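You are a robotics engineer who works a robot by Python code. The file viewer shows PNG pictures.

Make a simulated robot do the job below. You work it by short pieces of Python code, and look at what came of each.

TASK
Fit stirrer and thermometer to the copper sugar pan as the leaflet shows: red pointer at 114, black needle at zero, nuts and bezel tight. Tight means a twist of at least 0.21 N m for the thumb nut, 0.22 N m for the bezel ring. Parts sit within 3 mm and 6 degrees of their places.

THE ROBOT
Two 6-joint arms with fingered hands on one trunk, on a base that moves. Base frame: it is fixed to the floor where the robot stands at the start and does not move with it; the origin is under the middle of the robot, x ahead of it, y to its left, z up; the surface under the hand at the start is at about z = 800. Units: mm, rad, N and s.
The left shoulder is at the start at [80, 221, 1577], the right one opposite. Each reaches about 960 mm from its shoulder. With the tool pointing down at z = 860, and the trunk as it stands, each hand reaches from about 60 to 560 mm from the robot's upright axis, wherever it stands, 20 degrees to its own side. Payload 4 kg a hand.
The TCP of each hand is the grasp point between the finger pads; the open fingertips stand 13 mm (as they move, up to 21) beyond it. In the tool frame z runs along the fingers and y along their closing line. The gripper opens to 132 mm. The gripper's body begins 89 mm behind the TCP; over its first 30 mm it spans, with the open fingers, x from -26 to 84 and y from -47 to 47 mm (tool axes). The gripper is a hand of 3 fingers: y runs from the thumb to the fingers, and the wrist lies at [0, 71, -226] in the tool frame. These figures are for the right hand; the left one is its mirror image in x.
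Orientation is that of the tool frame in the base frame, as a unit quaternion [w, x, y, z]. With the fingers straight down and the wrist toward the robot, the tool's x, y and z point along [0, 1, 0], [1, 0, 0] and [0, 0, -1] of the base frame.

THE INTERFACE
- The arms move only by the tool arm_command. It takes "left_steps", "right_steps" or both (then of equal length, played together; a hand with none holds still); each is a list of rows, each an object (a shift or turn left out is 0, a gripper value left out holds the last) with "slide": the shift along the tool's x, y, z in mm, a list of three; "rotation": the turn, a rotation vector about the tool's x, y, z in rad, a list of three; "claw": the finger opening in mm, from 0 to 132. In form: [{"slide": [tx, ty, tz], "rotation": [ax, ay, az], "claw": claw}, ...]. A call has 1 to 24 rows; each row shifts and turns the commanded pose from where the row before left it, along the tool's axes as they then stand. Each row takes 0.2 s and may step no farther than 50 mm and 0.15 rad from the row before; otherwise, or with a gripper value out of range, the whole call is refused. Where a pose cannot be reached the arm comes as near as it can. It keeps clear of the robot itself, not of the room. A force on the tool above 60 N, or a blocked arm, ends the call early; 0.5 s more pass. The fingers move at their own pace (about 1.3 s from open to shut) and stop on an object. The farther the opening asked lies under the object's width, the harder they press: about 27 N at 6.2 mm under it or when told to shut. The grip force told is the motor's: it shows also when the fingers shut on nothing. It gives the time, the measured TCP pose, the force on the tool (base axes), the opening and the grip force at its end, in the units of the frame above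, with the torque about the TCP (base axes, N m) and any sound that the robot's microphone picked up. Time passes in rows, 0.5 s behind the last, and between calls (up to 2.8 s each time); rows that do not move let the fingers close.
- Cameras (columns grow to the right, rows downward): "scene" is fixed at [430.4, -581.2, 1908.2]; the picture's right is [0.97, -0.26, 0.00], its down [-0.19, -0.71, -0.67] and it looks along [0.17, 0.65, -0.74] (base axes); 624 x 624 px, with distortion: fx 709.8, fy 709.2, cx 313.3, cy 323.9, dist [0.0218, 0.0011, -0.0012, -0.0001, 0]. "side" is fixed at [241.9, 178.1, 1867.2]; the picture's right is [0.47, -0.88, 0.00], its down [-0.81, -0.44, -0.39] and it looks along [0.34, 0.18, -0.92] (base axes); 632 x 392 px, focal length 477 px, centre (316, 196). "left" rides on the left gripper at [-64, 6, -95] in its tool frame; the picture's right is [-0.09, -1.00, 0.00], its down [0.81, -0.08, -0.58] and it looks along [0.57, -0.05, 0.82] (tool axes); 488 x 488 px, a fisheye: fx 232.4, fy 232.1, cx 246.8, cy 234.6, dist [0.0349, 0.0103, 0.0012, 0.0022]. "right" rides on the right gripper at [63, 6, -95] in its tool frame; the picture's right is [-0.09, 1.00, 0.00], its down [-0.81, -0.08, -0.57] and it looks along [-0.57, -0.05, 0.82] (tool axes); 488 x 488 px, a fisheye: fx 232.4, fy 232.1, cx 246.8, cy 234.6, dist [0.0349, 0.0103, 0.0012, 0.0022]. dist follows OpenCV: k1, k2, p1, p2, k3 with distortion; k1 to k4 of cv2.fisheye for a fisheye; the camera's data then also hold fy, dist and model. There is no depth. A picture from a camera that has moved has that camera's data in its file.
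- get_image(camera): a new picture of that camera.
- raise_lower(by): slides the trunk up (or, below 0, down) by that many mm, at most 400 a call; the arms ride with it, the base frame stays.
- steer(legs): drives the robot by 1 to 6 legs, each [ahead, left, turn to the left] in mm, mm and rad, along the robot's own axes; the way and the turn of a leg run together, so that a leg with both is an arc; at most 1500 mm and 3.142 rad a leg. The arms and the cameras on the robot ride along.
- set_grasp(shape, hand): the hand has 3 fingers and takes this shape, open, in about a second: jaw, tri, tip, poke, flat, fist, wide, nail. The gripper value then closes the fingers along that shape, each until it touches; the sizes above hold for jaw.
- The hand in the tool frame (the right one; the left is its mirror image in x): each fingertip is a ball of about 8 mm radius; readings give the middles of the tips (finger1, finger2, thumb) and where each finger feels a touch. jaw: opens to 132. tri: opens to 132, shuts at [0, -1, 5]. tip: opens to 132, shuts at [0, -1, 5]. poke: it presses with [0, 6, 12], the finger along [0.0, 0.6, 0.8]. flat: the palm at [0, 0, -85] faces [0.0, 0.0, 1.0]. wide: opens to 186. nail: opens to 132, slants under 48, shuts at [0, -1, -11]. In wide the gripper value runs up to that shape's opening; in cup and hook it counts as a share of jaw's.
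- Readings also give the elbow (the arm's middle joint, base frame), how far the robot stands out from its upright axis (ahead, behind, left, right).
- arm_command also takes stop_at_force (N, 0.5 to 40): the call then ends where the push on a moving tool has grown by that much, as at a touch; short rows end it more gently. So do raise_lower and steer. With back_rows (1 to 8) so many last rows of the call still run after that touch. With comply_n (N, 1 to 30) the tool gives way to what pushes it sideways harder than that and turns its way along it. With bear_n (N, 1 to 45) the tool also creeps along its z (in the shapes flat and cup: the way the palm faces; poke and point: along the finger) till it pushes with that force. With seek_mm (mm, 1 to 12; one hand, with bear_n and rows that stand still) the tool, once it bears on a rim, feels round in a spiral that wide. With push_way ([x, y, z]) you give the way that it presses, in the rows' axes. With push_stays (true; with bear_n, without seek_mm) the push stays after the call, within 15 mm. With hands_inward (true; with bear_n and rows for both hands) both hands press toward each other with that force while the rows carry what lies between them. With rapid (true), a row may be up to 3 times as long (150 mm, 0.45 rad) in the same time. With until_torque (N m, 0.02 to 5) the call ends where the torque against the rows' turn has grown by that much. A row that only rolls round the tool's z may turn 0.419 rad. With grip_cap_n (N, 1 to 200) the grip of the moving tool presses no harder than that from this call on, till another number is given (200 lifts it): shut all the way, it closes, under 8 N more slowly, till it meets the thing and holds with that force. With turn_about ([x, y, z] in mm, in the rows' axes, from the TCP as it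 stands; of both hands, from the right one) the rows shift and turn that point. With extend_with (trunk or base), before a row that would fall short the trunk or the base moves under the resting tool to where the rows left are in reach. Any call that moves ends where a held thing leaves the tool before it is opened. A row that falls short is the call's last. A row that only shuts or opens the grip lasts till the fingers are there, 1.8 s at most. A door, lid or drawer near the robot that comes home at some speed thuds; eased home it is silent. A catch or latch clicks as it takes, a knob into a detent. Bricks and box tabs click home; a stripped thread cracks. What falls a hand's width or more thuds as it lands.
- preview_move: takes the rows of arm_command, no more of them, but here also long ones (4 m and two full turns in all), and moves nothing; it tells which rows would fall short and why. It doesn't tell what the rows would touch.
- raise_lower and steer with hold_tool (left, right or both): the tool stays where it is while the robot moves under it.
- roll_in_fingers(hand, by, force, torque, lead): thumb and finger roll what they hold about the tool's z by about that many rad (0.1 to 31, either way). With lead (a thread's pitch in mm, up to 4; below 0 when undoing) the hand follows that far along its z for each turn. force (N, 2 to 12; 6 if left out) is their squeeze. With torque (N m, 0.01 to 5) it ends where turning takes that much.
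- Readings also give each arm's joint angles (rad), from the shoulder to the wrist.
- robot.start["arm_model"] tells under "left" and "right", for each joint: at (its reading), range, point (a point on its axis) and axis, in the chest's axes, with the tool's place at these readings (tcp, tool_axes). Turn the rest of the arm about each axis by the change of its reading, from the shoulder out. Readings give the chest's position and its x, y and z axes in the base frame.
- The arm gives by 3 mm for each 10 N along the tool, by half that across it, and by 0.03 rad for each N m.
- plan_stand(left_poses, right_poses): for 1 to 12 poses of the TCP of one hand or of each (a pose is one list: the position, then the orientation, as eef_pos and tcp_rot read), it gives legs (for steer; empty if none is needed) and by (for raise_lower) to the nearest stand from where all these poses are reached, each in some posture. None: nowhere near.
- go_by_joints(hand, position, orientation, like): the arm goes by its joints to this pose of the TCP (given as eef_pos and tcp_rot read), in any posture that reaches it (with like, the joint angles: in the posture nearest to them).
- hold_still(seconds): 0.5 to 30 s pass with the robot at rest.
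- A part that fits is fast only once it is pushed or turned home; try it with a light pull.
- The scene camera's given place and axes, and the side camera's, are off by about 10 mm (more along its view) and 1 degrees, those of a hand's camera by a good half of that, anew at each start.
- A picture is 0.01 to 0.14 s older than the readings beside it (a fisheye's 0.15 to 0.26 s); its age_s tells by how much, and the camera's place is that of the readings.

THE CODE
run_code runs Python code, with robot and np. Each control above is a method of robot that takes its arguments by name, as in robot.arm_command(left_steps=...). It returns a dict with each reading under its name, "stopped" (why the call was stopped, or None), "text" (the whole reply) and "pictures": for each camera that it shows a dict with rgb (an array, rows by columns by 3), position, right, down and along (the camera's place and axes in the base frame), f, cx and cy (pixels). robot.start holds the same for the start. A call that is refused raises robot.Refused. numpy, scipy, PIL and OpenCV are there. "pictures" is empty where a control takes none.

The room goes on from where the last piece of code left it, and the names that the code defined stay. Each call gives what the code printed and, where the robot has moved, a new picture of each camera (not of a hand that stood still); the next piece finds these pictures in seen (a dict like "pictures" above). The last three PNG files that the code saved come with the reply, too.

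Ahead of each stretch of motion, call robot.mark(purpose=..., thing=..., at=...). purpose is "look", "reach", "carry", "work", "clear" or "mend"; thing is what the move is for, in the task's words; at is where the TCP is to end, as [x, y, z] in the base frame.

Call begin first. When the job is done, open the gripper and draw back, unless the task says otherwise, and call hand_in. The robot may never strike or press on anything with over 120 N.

Request:
begin()

```text
The code runs in /workdir/runs/start0.
clock: 0.0
left_eef_pos: [233.1, 618.6, 984.2]
left_tcp_rot: [0.0, 0.707, 0.707, -0.002]
left_wrist_force: [-0.6, 0.0, -1.0]
left_wrist_torque: [0.02, 0.01, 0.02]
left_finger_gap: 131.8
left_grip_force: 0.1
left_shape: jaw
left_fingertips: [[-12.2, 74.1, 5.3], [12.0, 73.6, 5.4], [-0.3, -75.0, 3.3]]
left_joint angles: [1.061, 0.192, 0.0, 1.477, -0.653, -1.967, -1.229]
left_elbow: [131.9, 314.4, 1216.8]
right_eef_pos: [567.8, 11.9, 986.5]
right_tcp_rot: [-0.001, 0.707, 0.707, 0.0]
right_wrist_force: [0.7, 0.0, 1.0]
right_wrist_torque: [0.05, 0.0, -0.01]
right_finger_gap: 132.1
right_grip_force: 0.0
right_shape: jaw
right_fingertips: [[12.2, 74.2, 5.2], [-12.0, 73.8, 4.6], [-0.1, -75.3, 3.6]]
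right_joint angles: [-0.394, 0.71, 0.0, 0.663, 0.278, -2.018, 0.431]
right_elbow: [334.1, -115.7, 1318.2]
trunk travel left (down, up): [-829.0, 11.0]
robot x, y, heading: [0.0, 2.5, 0.003]
stands out: [703.0, 290.0, 669.0, 312.0]
chest position: [5.0, 2.7, 1576.7]
chest axes: [[1.0, 0.0, -0.0024], [0.0, 1.0, -0.0016], [0.0024, 0.0016, 1.0]]
at 0 s; pictures: scene, right, left, side
```

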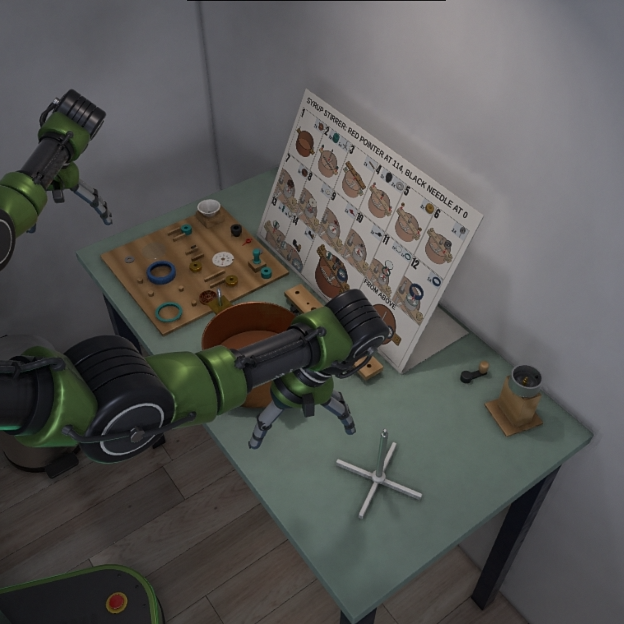

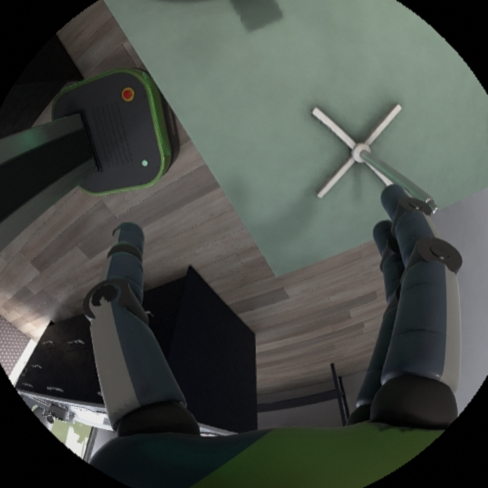

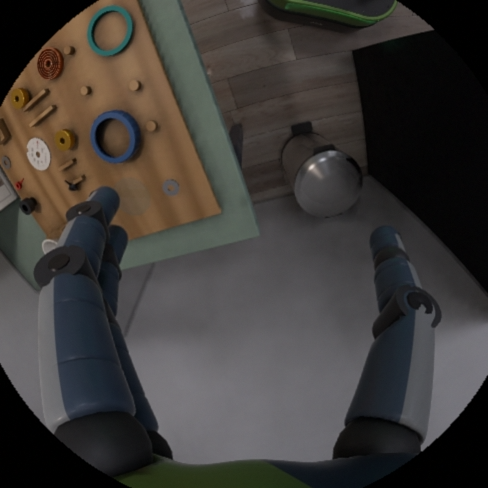

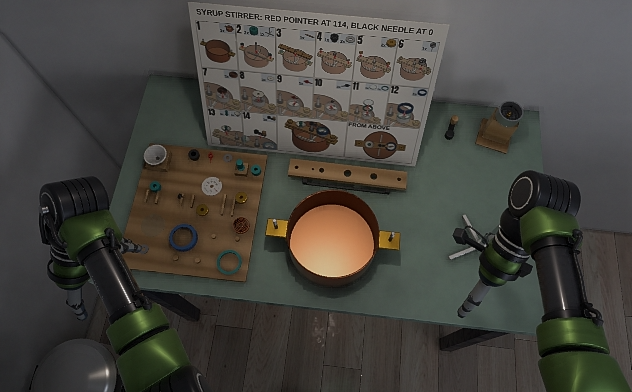

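```python
from PIL import Image
import cv2, os
print(robot.start.keys())
P=robot.start['pictures']
for k,v in P.items():
    print(k,{a:(b if a!='rgb' else b.shape) for a,b in v.items()})
def crop(img,x0,y0,x1,y1,s,name):
    im=Image.fromarray(img[y0:y1,x0:x1]).resize((int((x1-x0)*s),int((y1-y0)*s)),Image.LANCZOS); im.save(name)
crop(P['side']['rgb'],180,0,460,180,5,'a.png')
crop(P['scene']['rgb'],250,80,490,380,4.5,'b.png')
crop(P['side']['rgb'],115,130,285,290,7,'c.png')
print(robot.start['arm_model'])
print(os.getcwd())
```

```text
dict_keys(['stopped', 'text', 'clock', 'left_eef_pos', 'left_tcp_rot', 'left_wrist_force', 'left_wrist_torque', 'left_finger_gap', 'left_grip_force', 'left_shape', 'left_fingertips', 'left_joint angles', 'left_elbow', 'right_eef_pos', 'right_tcp_rot', 'right_wrist_force', 'right_wrist_torque', 'right_finger_gap', 'right_grip_force', 'right_shape', 'right_fingertips', 'right_joint angles', 'right_elbow', 'trunk travel left (down, up)', 'robot x, y, heading', 'stands out', 'chest position', 'chest axes', 'pictures', 'arm_model'])
scene {'position': array([ 430.4, -581.2, 1908.2]), 'right': array([ 0.9661, -0.2581,  0.    ]), 'down': array([-0.1908, -0.7141, -0.6736]), 'along': array([ 0.1739,  0.6508, -0.7391]), 'f': 709.8, 'cx': 313.3, 'cy': 323.9, 'fy': 709.2, 'dist': array([ 0.0218,  0.0011, -0.0012, -0.0001,  0.    ]), 'model': 'radial', 'age_s': 0.118, 'rgb': (624, 624, 3)}
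right {'position': array([ 572.4,   76.4, 1081.9]), 'right': array([ 0.9957, -0.0926, -0.0016]), 'down': array([-0.0748, -0.8138,  0.5763]), 'along': array([-0.0546, -0.5736, -0.8173]), 'f': 232.4, 'cx': 246.8, 'cy': 234.6, 'fy': 232.1, 'dist': array([0.0349, 0.0103, 0.0012, 0.0022]), 'model': 'fisheye', 'age_s': 0.218, 'rgb': (488, 488, 3)}
left {'position': array([ 238.9,  557. , 1079.1]), 'right': array([-0.9958, -0.0916,  0.0013]), 'down': array([-0.0743,  0.8152,  0.5743]), 'along': array([-0.0537,  0.5718, -0.8186]), 'f': 232.4, 'cx': 246.8, 'cy': 234.6, 'fy': 232.1, 'dist': array([0.0349, 0.0103, 0.0012, 0.0022]), 'model': 'fisheye', 'age_s': 0.204, 'rgb': (488, 488, 3)}
side {'position': array([ 241.9,  178.1, 1867.2]), 'right': array([ 0.4728, -0.8812,  0.    ]), 'down': array([-0.8111, -0.4352, -0.3907]), 'along': array([ 0.3443,  0.1847, -0.9205]), 'f': 477.1, 'cx': 316.0, 'cy': 196.0, 'age_s': 0.118, 'rgb': (392, 632, 3)}
{'left': {'at': [1.06186, 0.19268, 0.0, 1.47637, -0.65328, -1.96699, -1.22889], 'range': [[-1.8675, 1.8675], [-1.15192, 2.16421], [0.0, 0.0], [0.03491, 2.56563], [-2.86234, 2.86234], [-2.00713, 2.00713], [-3.00197, 3.00197]], 'point': [[76.0, 218.2, 104.3], [76.3, 218.4, 0.7], [87.0, 237.3, -109.7], [130.2, 314.1, -359.9], [185.2, 412.5, -386.6], [297.9, 614.6, -363.2], [253.1, 614.7, -417.0]], 'axis': [[-0.0024, -0.0016, 1.0], [0.8733, -0.4873, 0.0013], [0.0, 0.0, 0.0], [0.8733, -0.4873, 0.0013], [-0.4847, -0.8689, -0.1005], [0.7239, -0.334, -0.6037], [0.64, -0.0017, 0.7684]], 'slides': [False, False, False, False, False, False, False], 'tcp': [228.0, 615.1, -589.1], 'tool_axes': [[0.0001, 1.0, 0.0022], [1.0, -0.0001, 0.0037], [0.0037, 0.0022, -1.0]]}, 'right': {'at': [-0.39479, 0.71087, 0.0, 0.66392, 0.27751, -2.01725, 0.43127], 'range': [[-1.8675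, 1.8675], [-1.15192, 2.16421], [0.0, 0.0], [0.03491, 2.56563], [-2.86234, 2.86234], [-2.00713, 2.00713], [-3.00197, 3.00197]], 'point': [[76.0, -223.5, 103.6], [76.3, -223.3, 0.0], [144.2, -194.9, -85.1], [329.3, -117.7, -258.7], [421.7, -79.2, -316.9], [632.4, 8.6, -361.6], [587.6, 8.7, -415.4]], 'axis': [[0.0024, 0.0016, -1.0], [0.3846, -0.9231, -0.0005], [0.0, 0.0, 0.0], [0.3846, -0.9231, -0.0005], [0.9059, 0.3775, -0.192], [0.3212, -0.9079, -0.2694], [-0.6401, 0.0015, -0.7683]], 'slides': [False, False, False, False, False, False, False], 'tcp': [562.5, 9.1, -587.5], 'tool_axes': [[-0.0001, 1.0, 0.0021], [1.0, 0.0001, 0.0036], [0.0036, 0.0021, -1.0]]}}
/workdir/runs/start0
at 0 s; pictures: a.png, b.png, c.png
```

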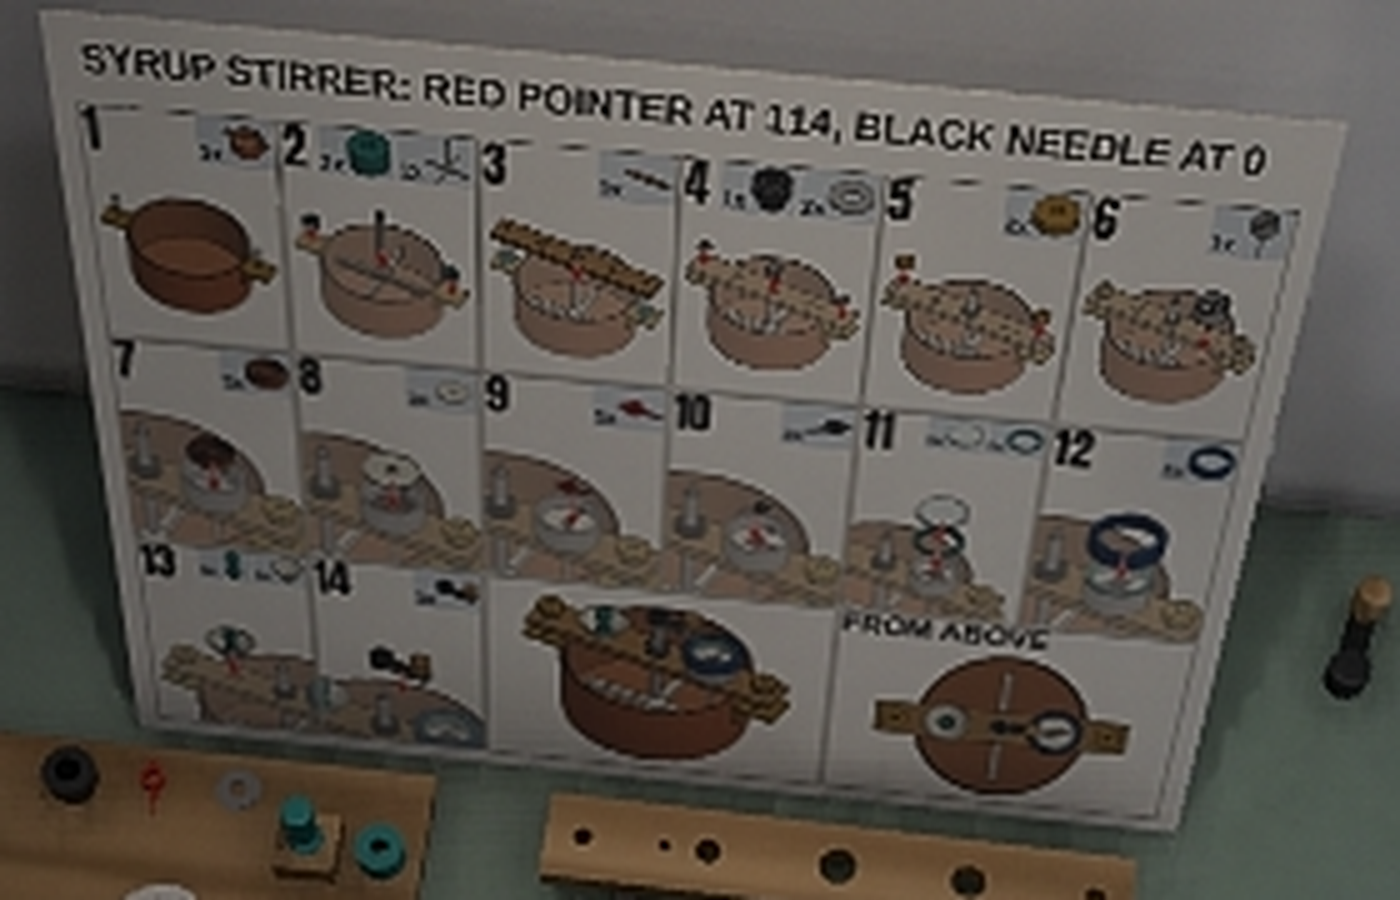

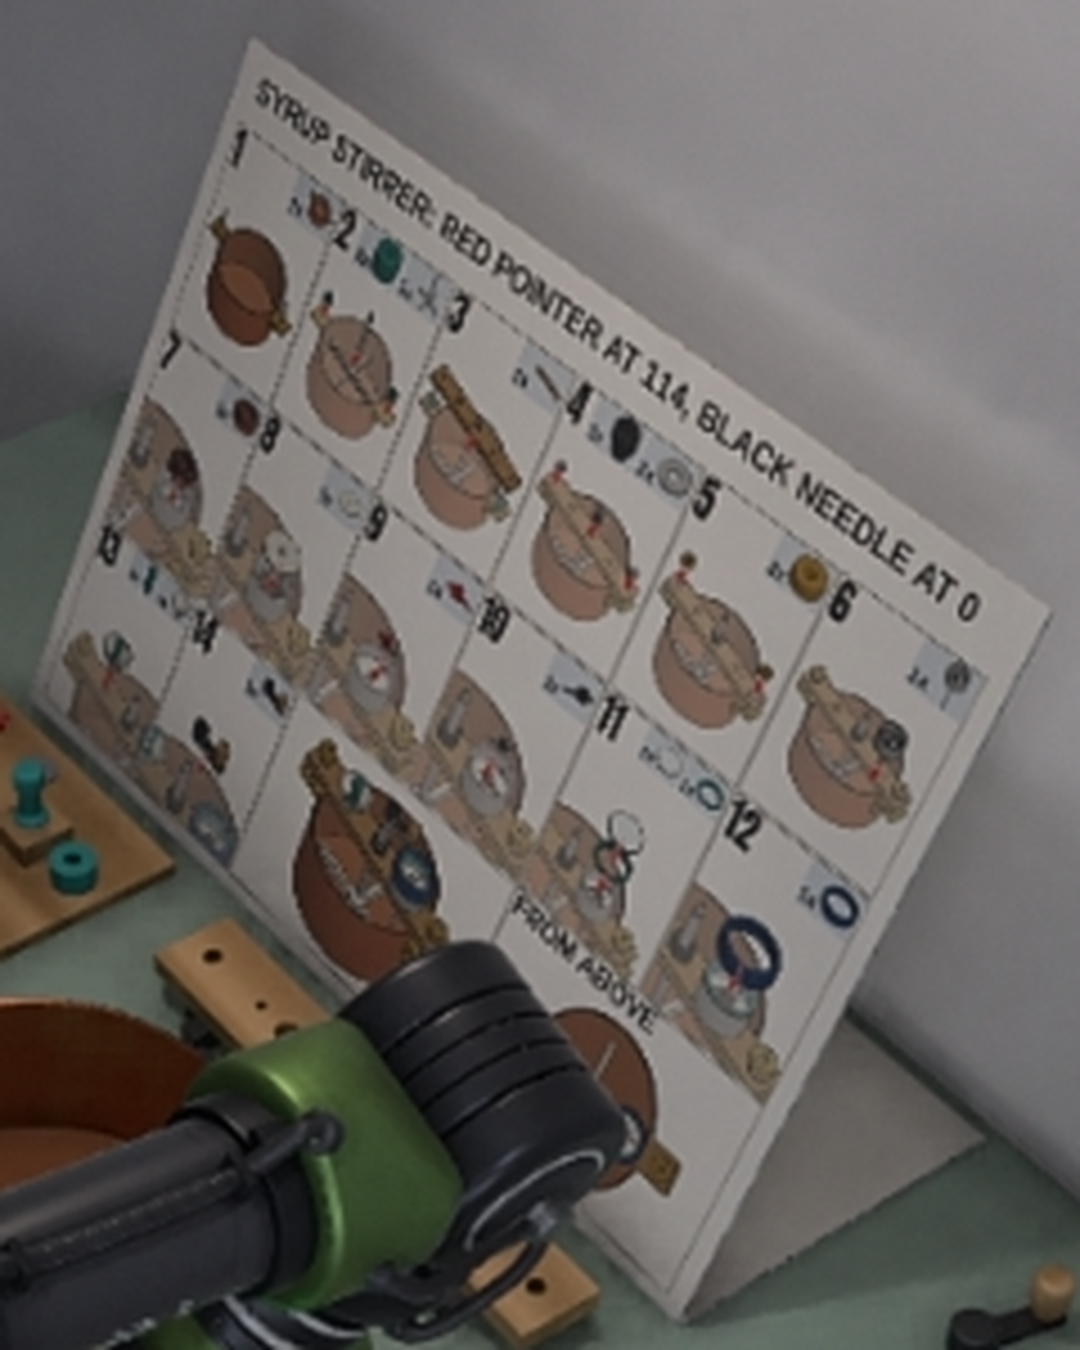

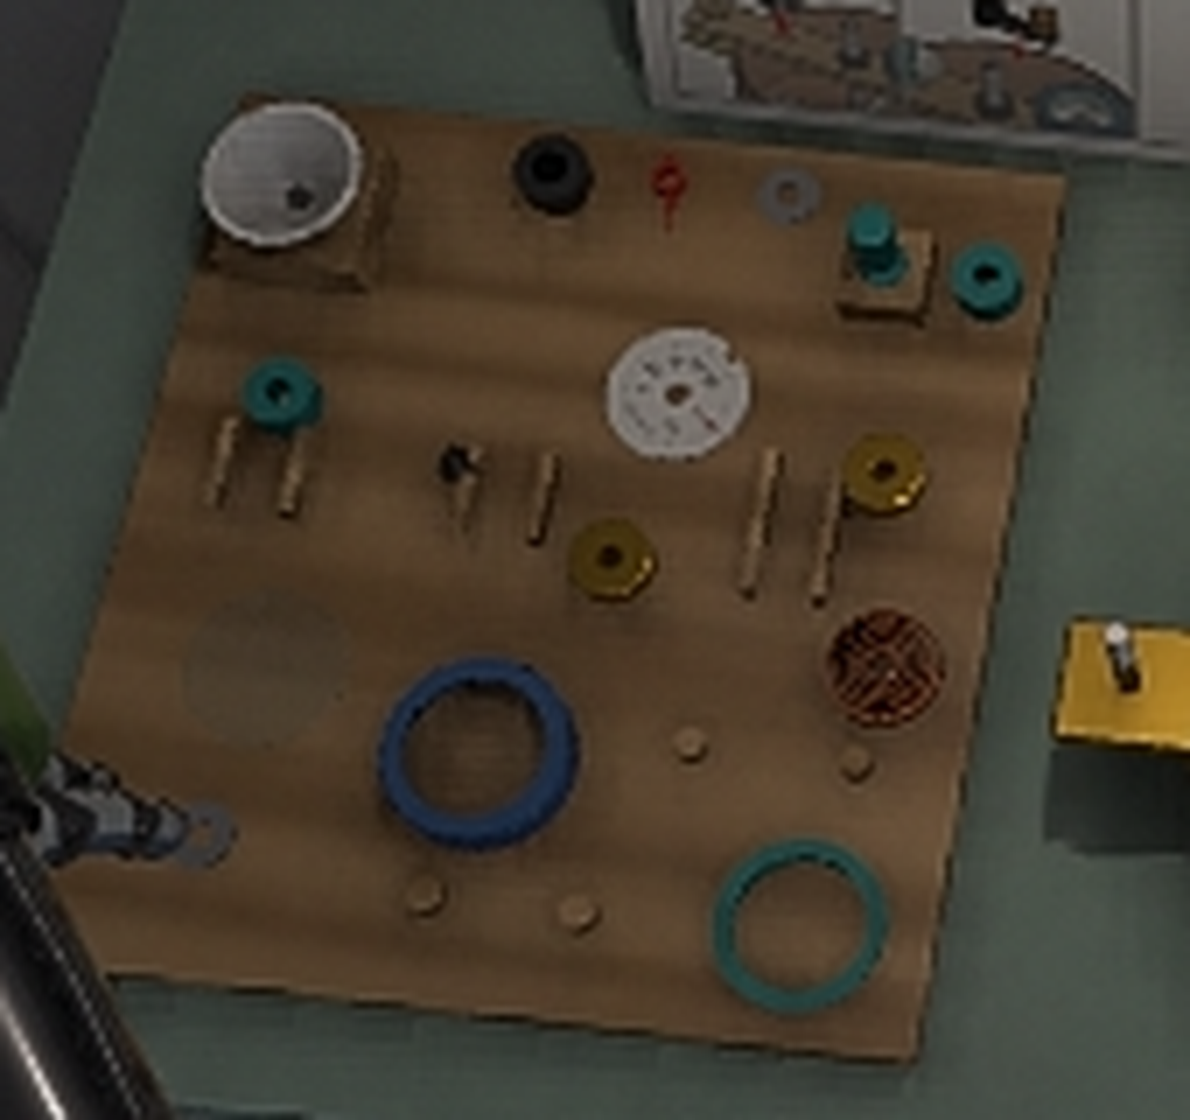

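```python
import time
from scipy.spatial.transform import Rotation as Rot
from scipy.optimize import least_squares
np.set_printoptions(precision=2,suppress=True,linewidth=150)
def camR(c): return np.stack([c['right'],c['down'],c['along']],1)
def ray_cam(c,u,v):
    fy=c.get('fy',c['f']); x=(u-c['cx'])/c['f']; y=(v-c['cy'])/fy
    m=c.get('model')
    if m=='fisheye':
        k=c['dist']; rd=np.hypot(x,y); t=rd
        for i in range(20): t=rd/(1+k[0]*t**2+k[1]*t**4+k[2]*t**6+k[3]*t**8)
        s=np.sin(t)/max(rd,1e-9); return np.array([x*s,y*s,np.cos(t)])
    if m=='radial':
        p=cv2.undistortPoints(np.array([[[u,v]]],float),np.array([[c['f'],0,c['cx']],[0,fy,c['cy']],[0,0,1]]),np.array(c['dist'],float))[0,0]; x,y=p
    d=np.array([x,y,1.]); return d/np.linalg.norm(d)
def ray(c,u,v): 
    d=camR(c)@ray_cam(c,u,v); return d/np.linalg.norm(d)
def onz(c,u,v,z):
    d=ray(c,u,v); p=c['position']; return p+d*(z-p[2])/d[2]
def proj(c,X):
    X=np.asarray(X,float); q=(X-c['position'])@camR(c); fy=c.get('fy',c['f']); m=c.get('model')
    if m=='fisheye':
        r=np.hypot(q[...,0],q[...,1]); t=np.arctan2(r,q[...,2]); k=c['dist']
        td=t*(1+k[0]*t**2+k[1]*t**4+k[2]*t**6+k[3]*t**8); s=td/np.maximum(r,1e-9); x=q[...,0]*s; y=q[...,1]*s
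    else:
        x=q[...,0]/q[...,2]; y=q[...,1]/q[...,2]
        if m=='radial':
            k1,k2,p1,p2,k3=c['dist']; r2=x*x+y*y; f=1+k1*r2+k2*r2**2+k3*r2**3
            x,y=x*f+2*p1*x*y+p2*(r2+2*x*x), y*f+p1*(r2+2*y*y)+2*p2*x*y
    return np.stack([c['cx']+c['f']*x,c['cy']+fy*y],-1)
def tri(obs):
    A=np.zeros((3,3));b=np.zeros(3)
    for c,u,v in obs:
        d=ray(c,u,v);M=np.eye(3)-np.outer(d,d);A+=M;b+=M@c['position']
    X=np.linalg.solve(A,b)
    return X,[float(np.linalg.norm(np.cross(X-c['position'],ray(c,u,v)))) for c,u,v in obs]
def grab(cam,n=4):
    ims=[]
    for i in range(n):
        r=robot.get_image(camera=cam); c=r['pictures'][cam]; ims.append(c['rgb'].astype(float))
    c=dict(c); c['rgb']=np.clip(np.mean(ims,0),0,255).astype(np.uint8); c['f32']=np.mean(ims,0).astype(np.float32); return c
t=time.time()
S0=grab('side',12); C0=grab('scene',12); L0=grab('left',6); R0=grab('right',6)
print(time.time()-t)
r=robot.get_image(camera='side'); print(r.keys(), r['text'])
def gam(im,g=0.7): return (255*(np.clip(im,0,255)/255.)**g).astype(np.uint8)
crop(gam(S0['rgb']),180,0,460,180,5.5,'a.png')
crop(gam(C0['rgb']),90,180,330,350,6,'b.png')
crop(gam(S0['rgb']),255,80,550,300,5,'c.png')
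```

```text
37.14736032485962
dict_keys(['stopped', 'text', 'taken', 'pictures']) taken
at 0 s; pictures: a.png, b.png, c.png
```

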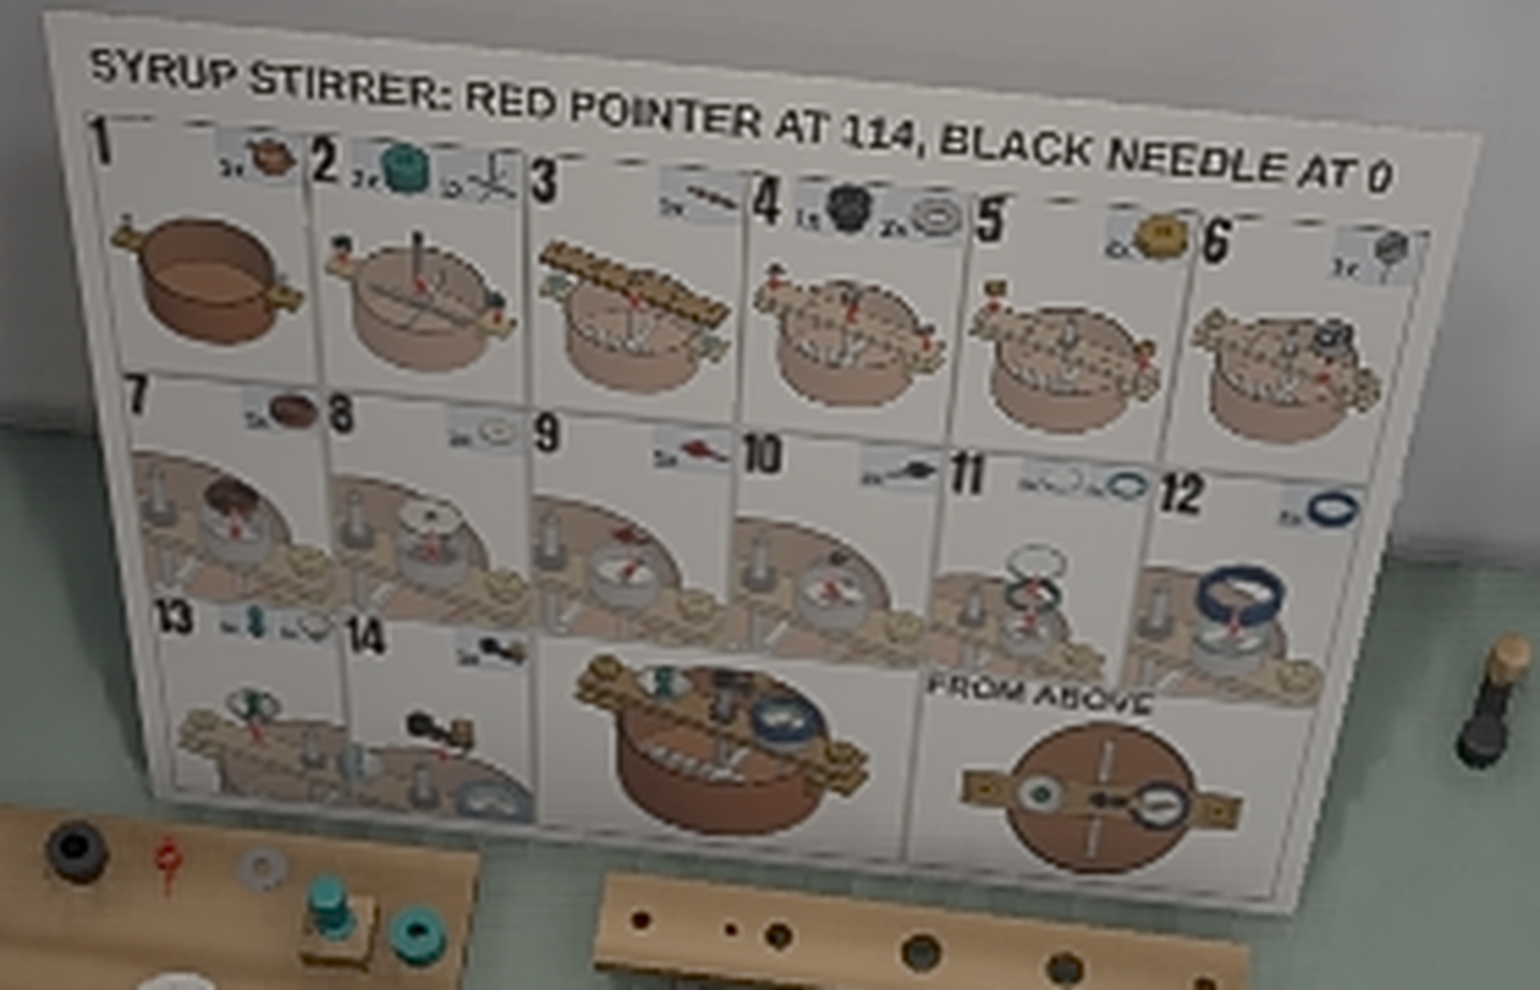

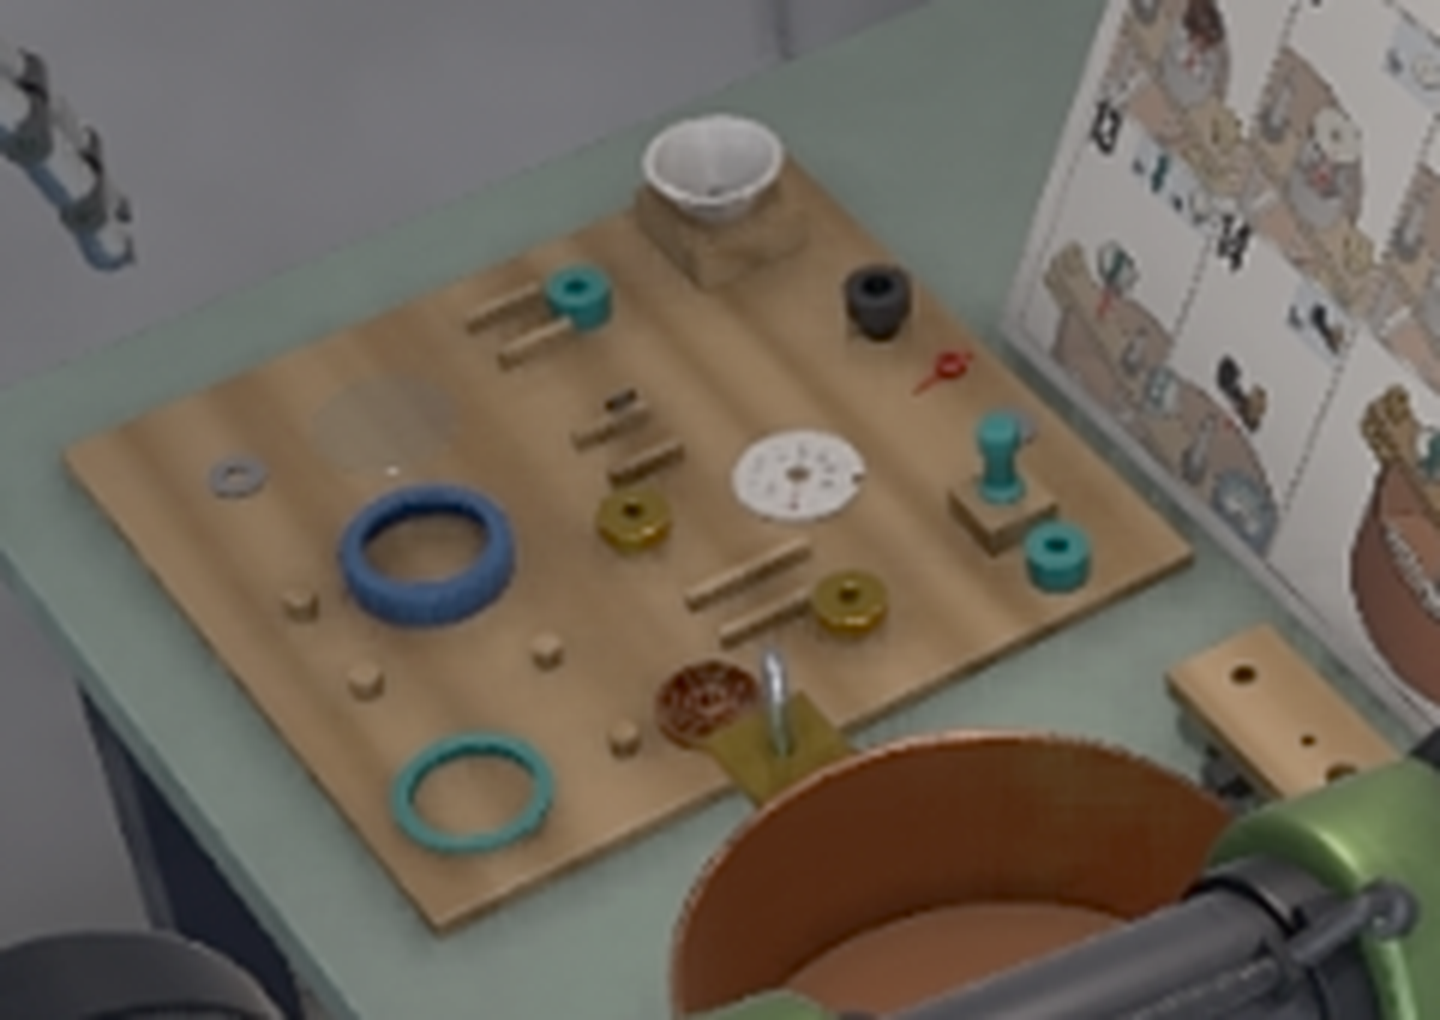

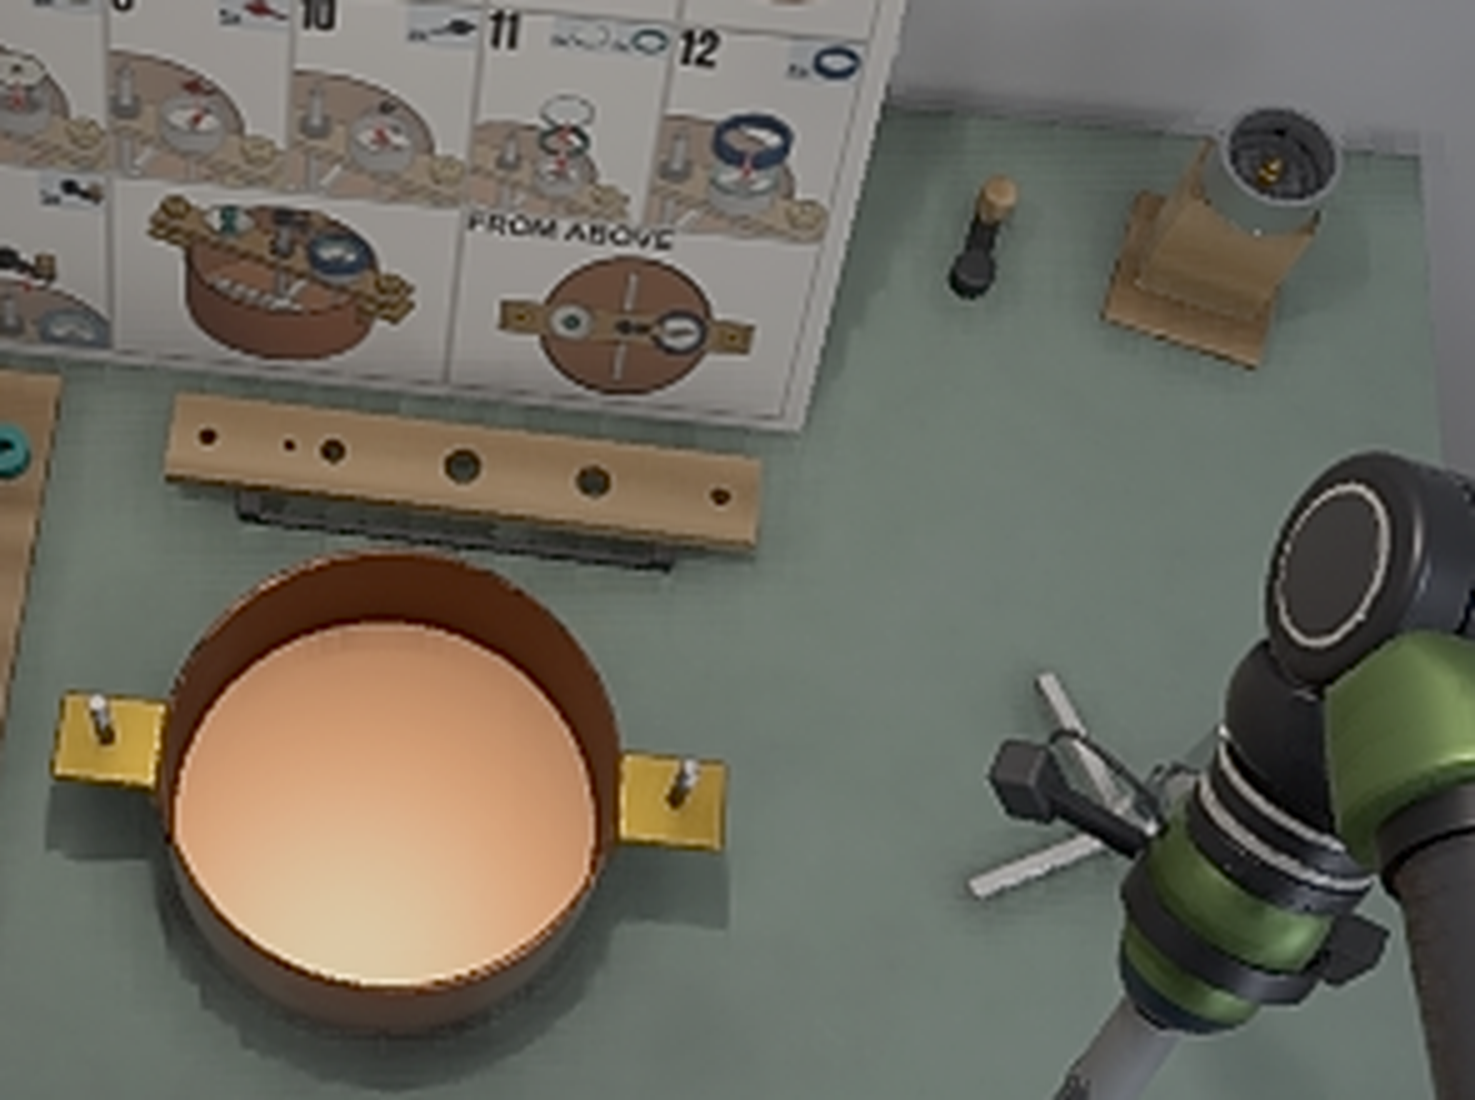

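```python
def cp(p,x0,y0,s): return (x0+(p[0]+.5)/s-.5, y0+(p[1]+.5)/s-.5)
sd=dict(trayFR=(915,1057),trayBR=(1066,178),spA=(987,273),spB=(278,391),bush=(547,165),red=(668,183),w2=(203,833),plug=(870,225),dial=(678,393),n1=(884,468),n2=(609,556),coil=(885,668),gask=(800,925),bez=(478,748),glass=(268,668),black=(456,461),fun=(281,173),studL=(1116,632),w1=(789,193))
sc=dict(trayFR=(440,930),trayBR=(1193,553),spA=(1056,545),spB=(577,286),bush=(877,286),red=(951,364),w2=(237,476),plug=(997,428),dial=(799,474),n1=(849,595),n2=(632,511),coil=(708,698),gask=(473,790),bez=(427,541),glass=(387,423),black=(621,400),fun=(713,163),studL=(771,656))
SD={k:cp(v,115,130,7) for k,v in sd.items()}; SC={k:cp(v,90,180,6) for k,v in sc.items()}
for k in SC:
    X,e=tri([(S0,*SD[k]),(C0,*SC[k])]); print(k,X,np.round(e,1))
crop(gam(L0['rgb']),0,0,270,290,4.5,'a.png')
crop(gam(R0['rgb']),290,80,460,240,6,'b.png')
crop(gam(C0['rgb']),320,330,600,530,5,'c.png')
```

```text
trayFR [381.05 431.26 815.84] [0.6 0.6]
trayBR [675.29 549.49 813.89] [0.4 0.4]
spA [623.66 548.79 830.99] [0.2 0.2]
spB [473.01 738.96 831.14] [1.6 1.6]
bush [586.3  704.56 835.33] [0.6 0.6]
red [607.22 672.16 817.44] [1.3 1.3]
w2 [334.54 671.96 823.  ] [1.6 1.6]
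plug [609.81 582.04 862.15] [0.6 0.6]
dial [539.4  623.34 819.29] [0.9 0.9]
n1 [544.89 541.65 831.34] [0.3 0.3]
n2 [475.01 605.75 831.52] [0.9 0.9]
coil [486.07 505.04 828.46] [1.4 1.4]
gask [399.64 483.87 826.05] [1.5 1.5]
bez [399.19 605.03 834.7 ] [1.8 1.8]
glass [391.57 687.22 822.83] [2.3 2.3]
black [480.31 671.96 828.16] [1. 1.]
fun [535.3  774.93 851.83] [0.8 0.8]
studL [504.37 418.51 928.46] [0.7 0.7]
at 0 s; pictures: a.png, b.png, c.png
```

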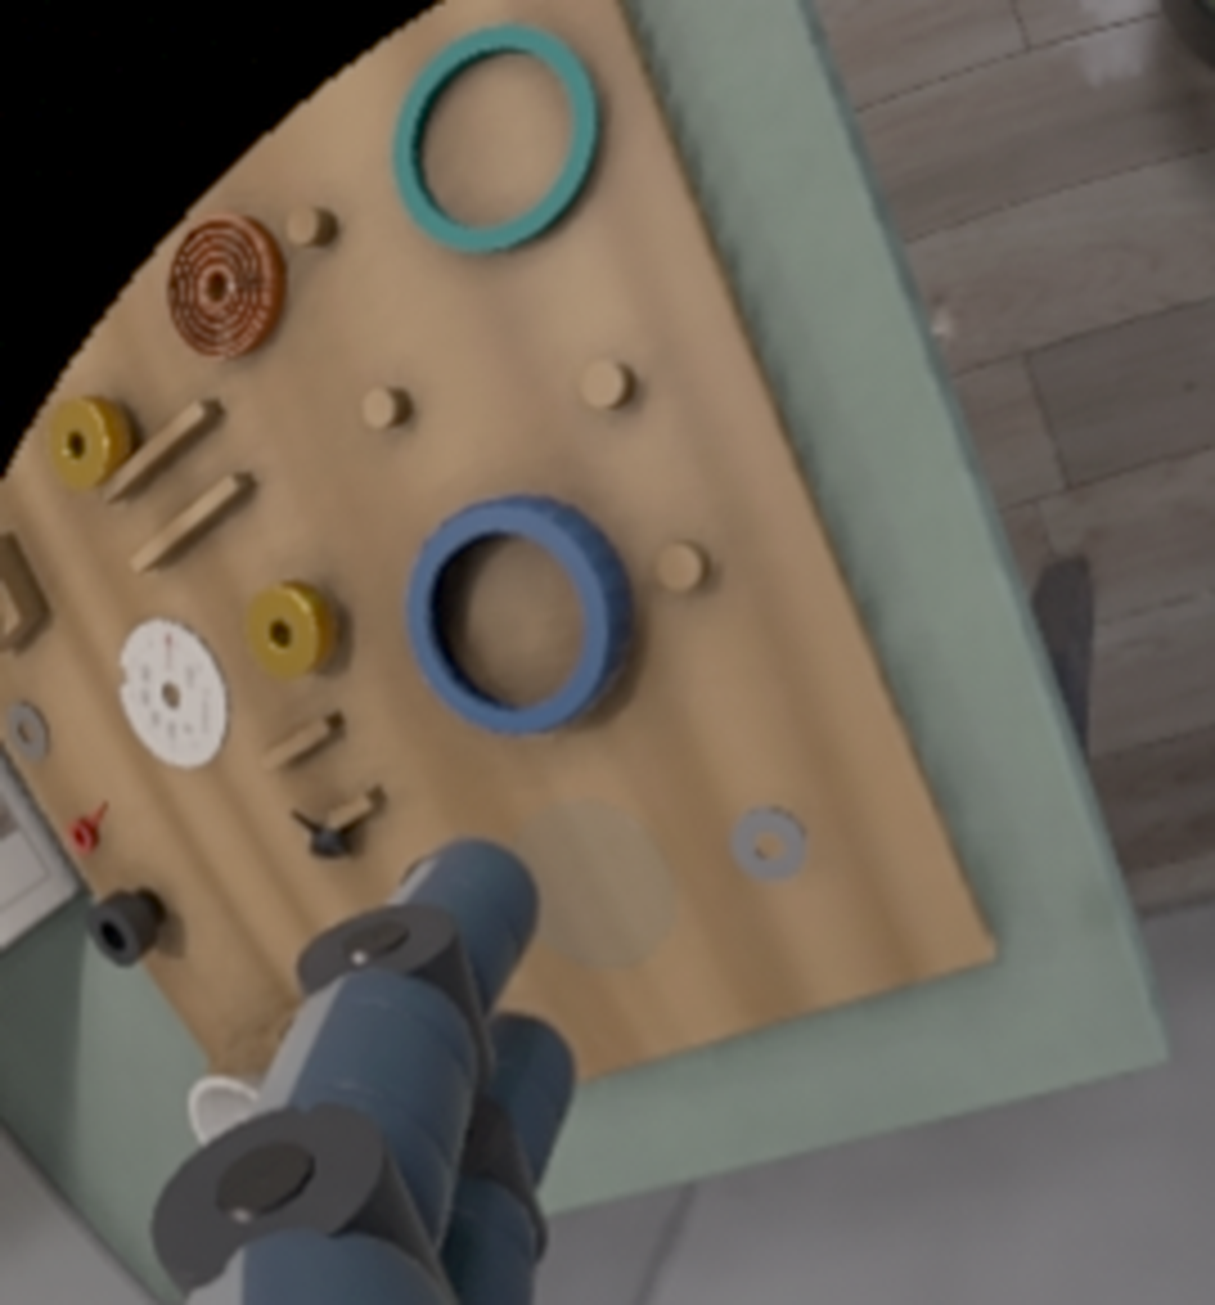

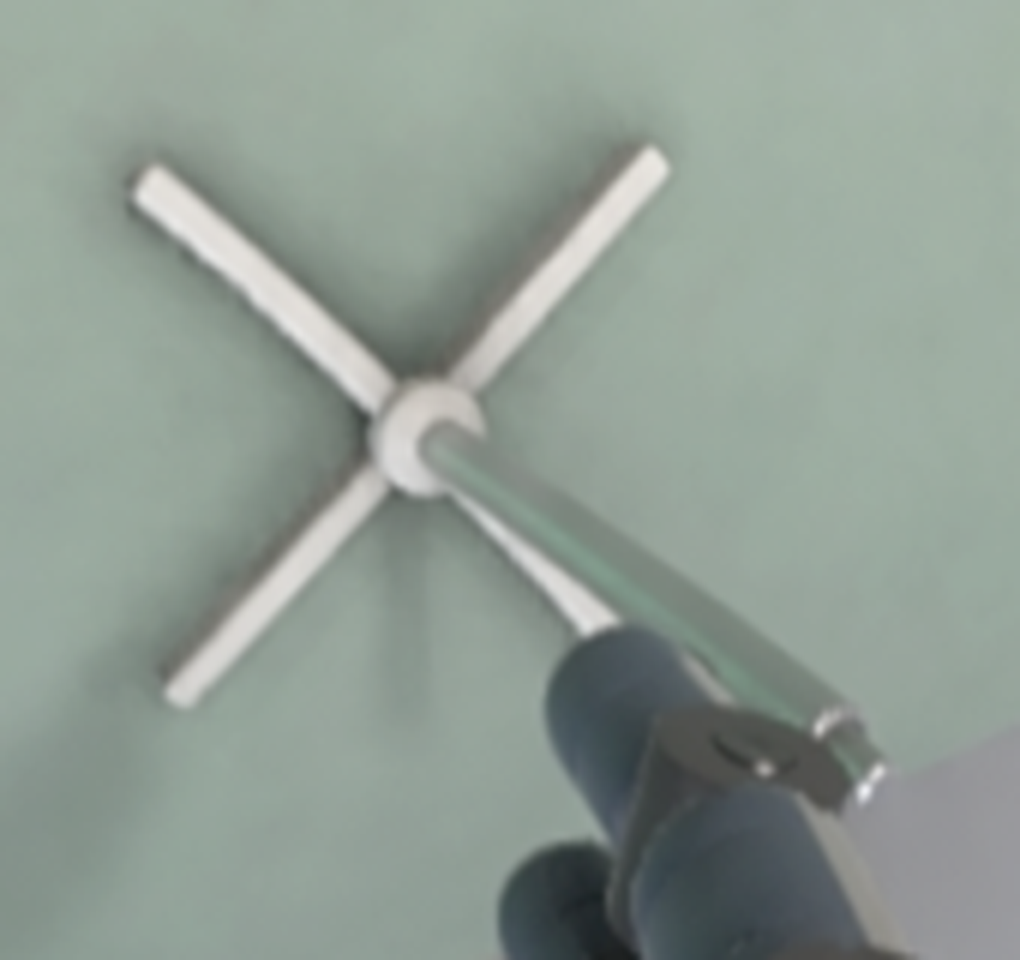

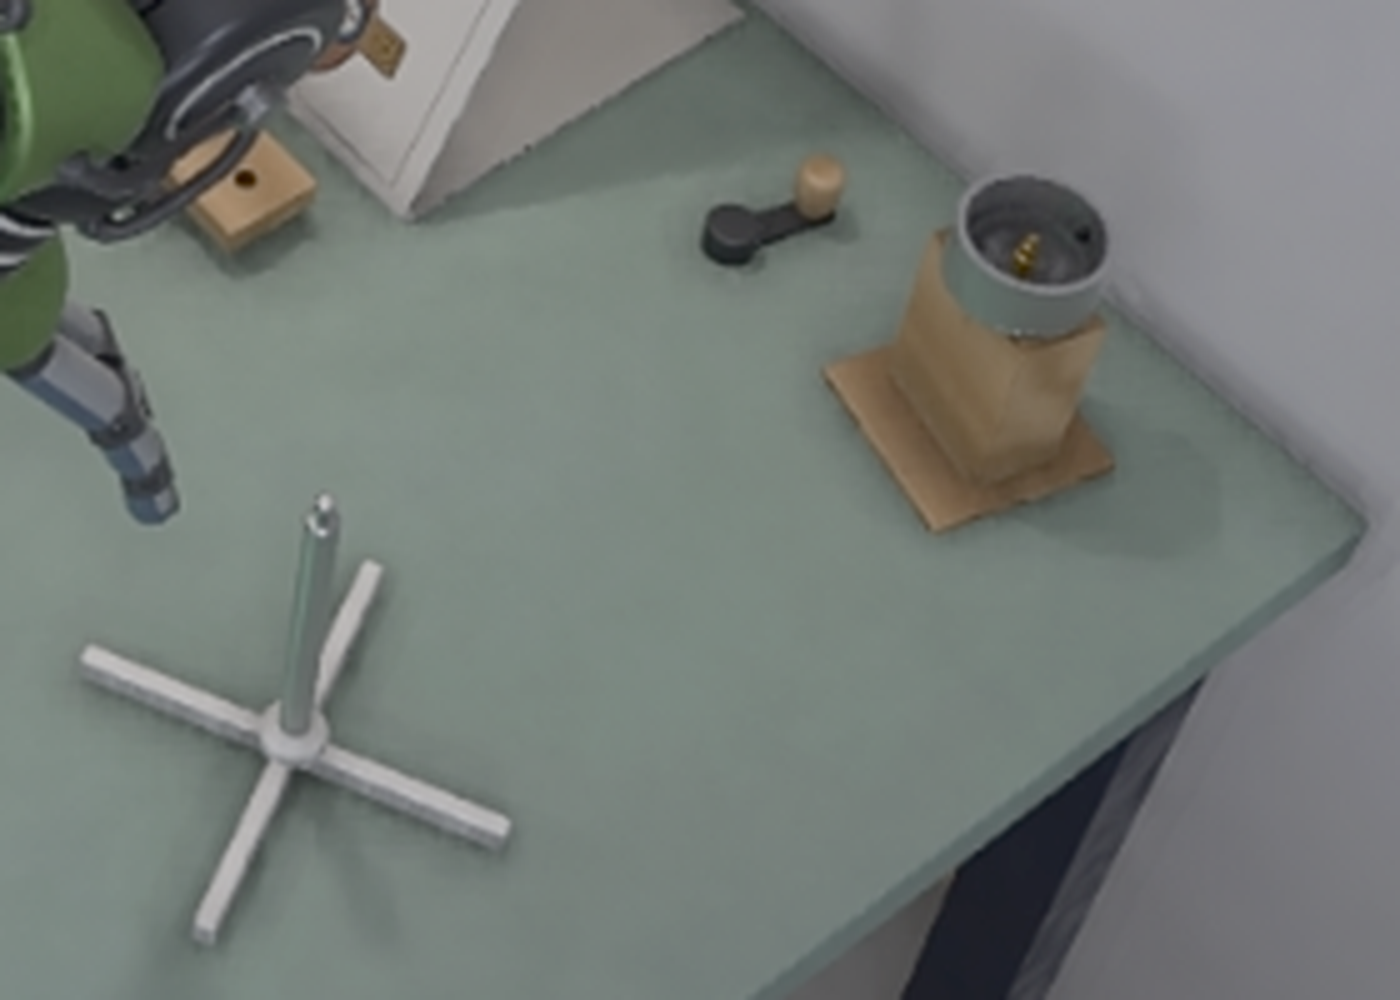

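```python
from PIL import ImageDraw
def q2R(q): return Rot.from_quat([q[1],q[2],q[3],q[0]]).as_matrix()
def R2q(R):
    q=Rot.from_matrix(R).as_quat(); return [float(q[3]),float(q[0]),float(q[1]),float(q[2])]
ST=dict(robot.start)
def pose(h,r=None):
    r=r or ST; return np.array(r[h+'_eef_pos'],float), q2R(r[h+'_tcp_rot'])
for h,c in(('left',L0),('right',R0)):
    p,R=pose(h); print(h,(c['position']-p)@R, (R.T@camR(c)).round(4), ST[h+'_tcp_rot'], ST[h+'_eef_pos'])
def show(c,box,s,name=None,pts=(),curves=(),g=0.7,grid=0):
    x0,y0,x1,y1=[int(round(b)) for b in box]
    src=Image.fromarray(gam(c['rgb'],g)).crop((x0,y0,x1,y1))
    im=src.resize((int((x1-x0)*s),int((y1-y0)*s)),Image.BICUBIC); d=ImageDraw.Draw(im)
    T=lambda p:((p[0]-x0+.5)*s-.5,(p[1]-y0+.5)*s-.5)
    cols=['red','yellow','cyan','magenta','lime','orange']
    for i,p in enumerate(pts):
        x,y=T(p); d.line([x-5,y,x+5,y],fill='red'); d.line([x,y-5,x,y+5],fill='red')
    for i,cv in enumerate(curves):
        for p in cv:
            x,y=T(p); d.ellipse([x-.8,y-.8,x+.8,y+.8],fill=cols[i%6])
    if grid:
        for x in range((x0//grid+1)*grid,x1,grid):
            X=T((x,0))[0]; d.line([X,0,X,8],fill='yellow'); d.text((X+2,8),str(x),fill='yellow')
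        for y in range((y0//grid+1)*grid,y1,grid):
            Y=T((0,y))[1]; d.line([0,Y,8,Y],fill='yellow'); d.text((10,Y-5),str(y),fill='yellow')
    if name: im.save(name)
    return im
def tile(ims,name,cols=None):
    cols=cols or len(ims); rows=(len(ims)+cols-1)//cols
    w=max(i.width for i in ims); hh=max(i.height for i in ims)
    o=Image.new('RGB',(w*cols,hh*rows))
    for k,i in enumerate(ims): o.paste(i,((k%cols)*w,(k//cols)*hh))
    o.save(name)
def sph(c,X,r,n=40):
    d=X-c['position']; D=np.linalg.norm(d); d=d/D; a=np.cross(d,[.3,.5,.8]); a/=np.linalg.norm(a); b=np.cross(d,a)
    t=np.linspace(0,2*np.pi,n,endpoint=False)[:,None]; rr=r*np.sqrt(1-(r/D)**2)
    return proj(c,X-d*r*r/D+rr*(a*np.cos(t)+b*np.sin(t)))
ims=[]
for h,c in(('left',L0),('right',R0)):
    p,R=pose(h); tips=[p+R@np.array(t) for t in ST[h+'_fingertips']]
    cv=[sph(c,t,8) for t in tips]
    ims.append(show(c,(70,170,160,270),5,curves=cv,grid=10)); ims.append(show(c,(345,170,435,270),5,curves=cv,grid=10))
tile(ims,'a.png',2)
ims=[]
for c in (S0,C0):
  for h in('left','right'):
    p,R=pose(h); tips=[p+R@np.array(t) for t in ST[h+'_fingertips']]
    cv=[sph(c,t,8,16) for t in tips]; m=proj(c,p)
    ims.append(show(c,(m[0]-65,m[1]-50,m[0]+65,m[1]+50),5,curves=cv,grid=10))
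tile(ims,'b.png',2)
```

```text
left [-61.87   5.53 -94.74] [[-0.09  0.81  0.57]
 [-1.   -0.08 -0.05]
 [ 0.   -0.58  0.82]] [0.0, 0.707, 0.707, -0.002] [233.1, 618.6, 984.2]
right [ 64.63   4.47 -95.32] [[-0.09 -0.81 -0.57]
 [ 1.   -0.08 -0.05]
 [ 0.   -0.58  0.82]] [-0.001, 0.707, 0.707, 0.0] [567.8, 11.9, 986.5]
at 0 s; pictures: a.png, b.png
```

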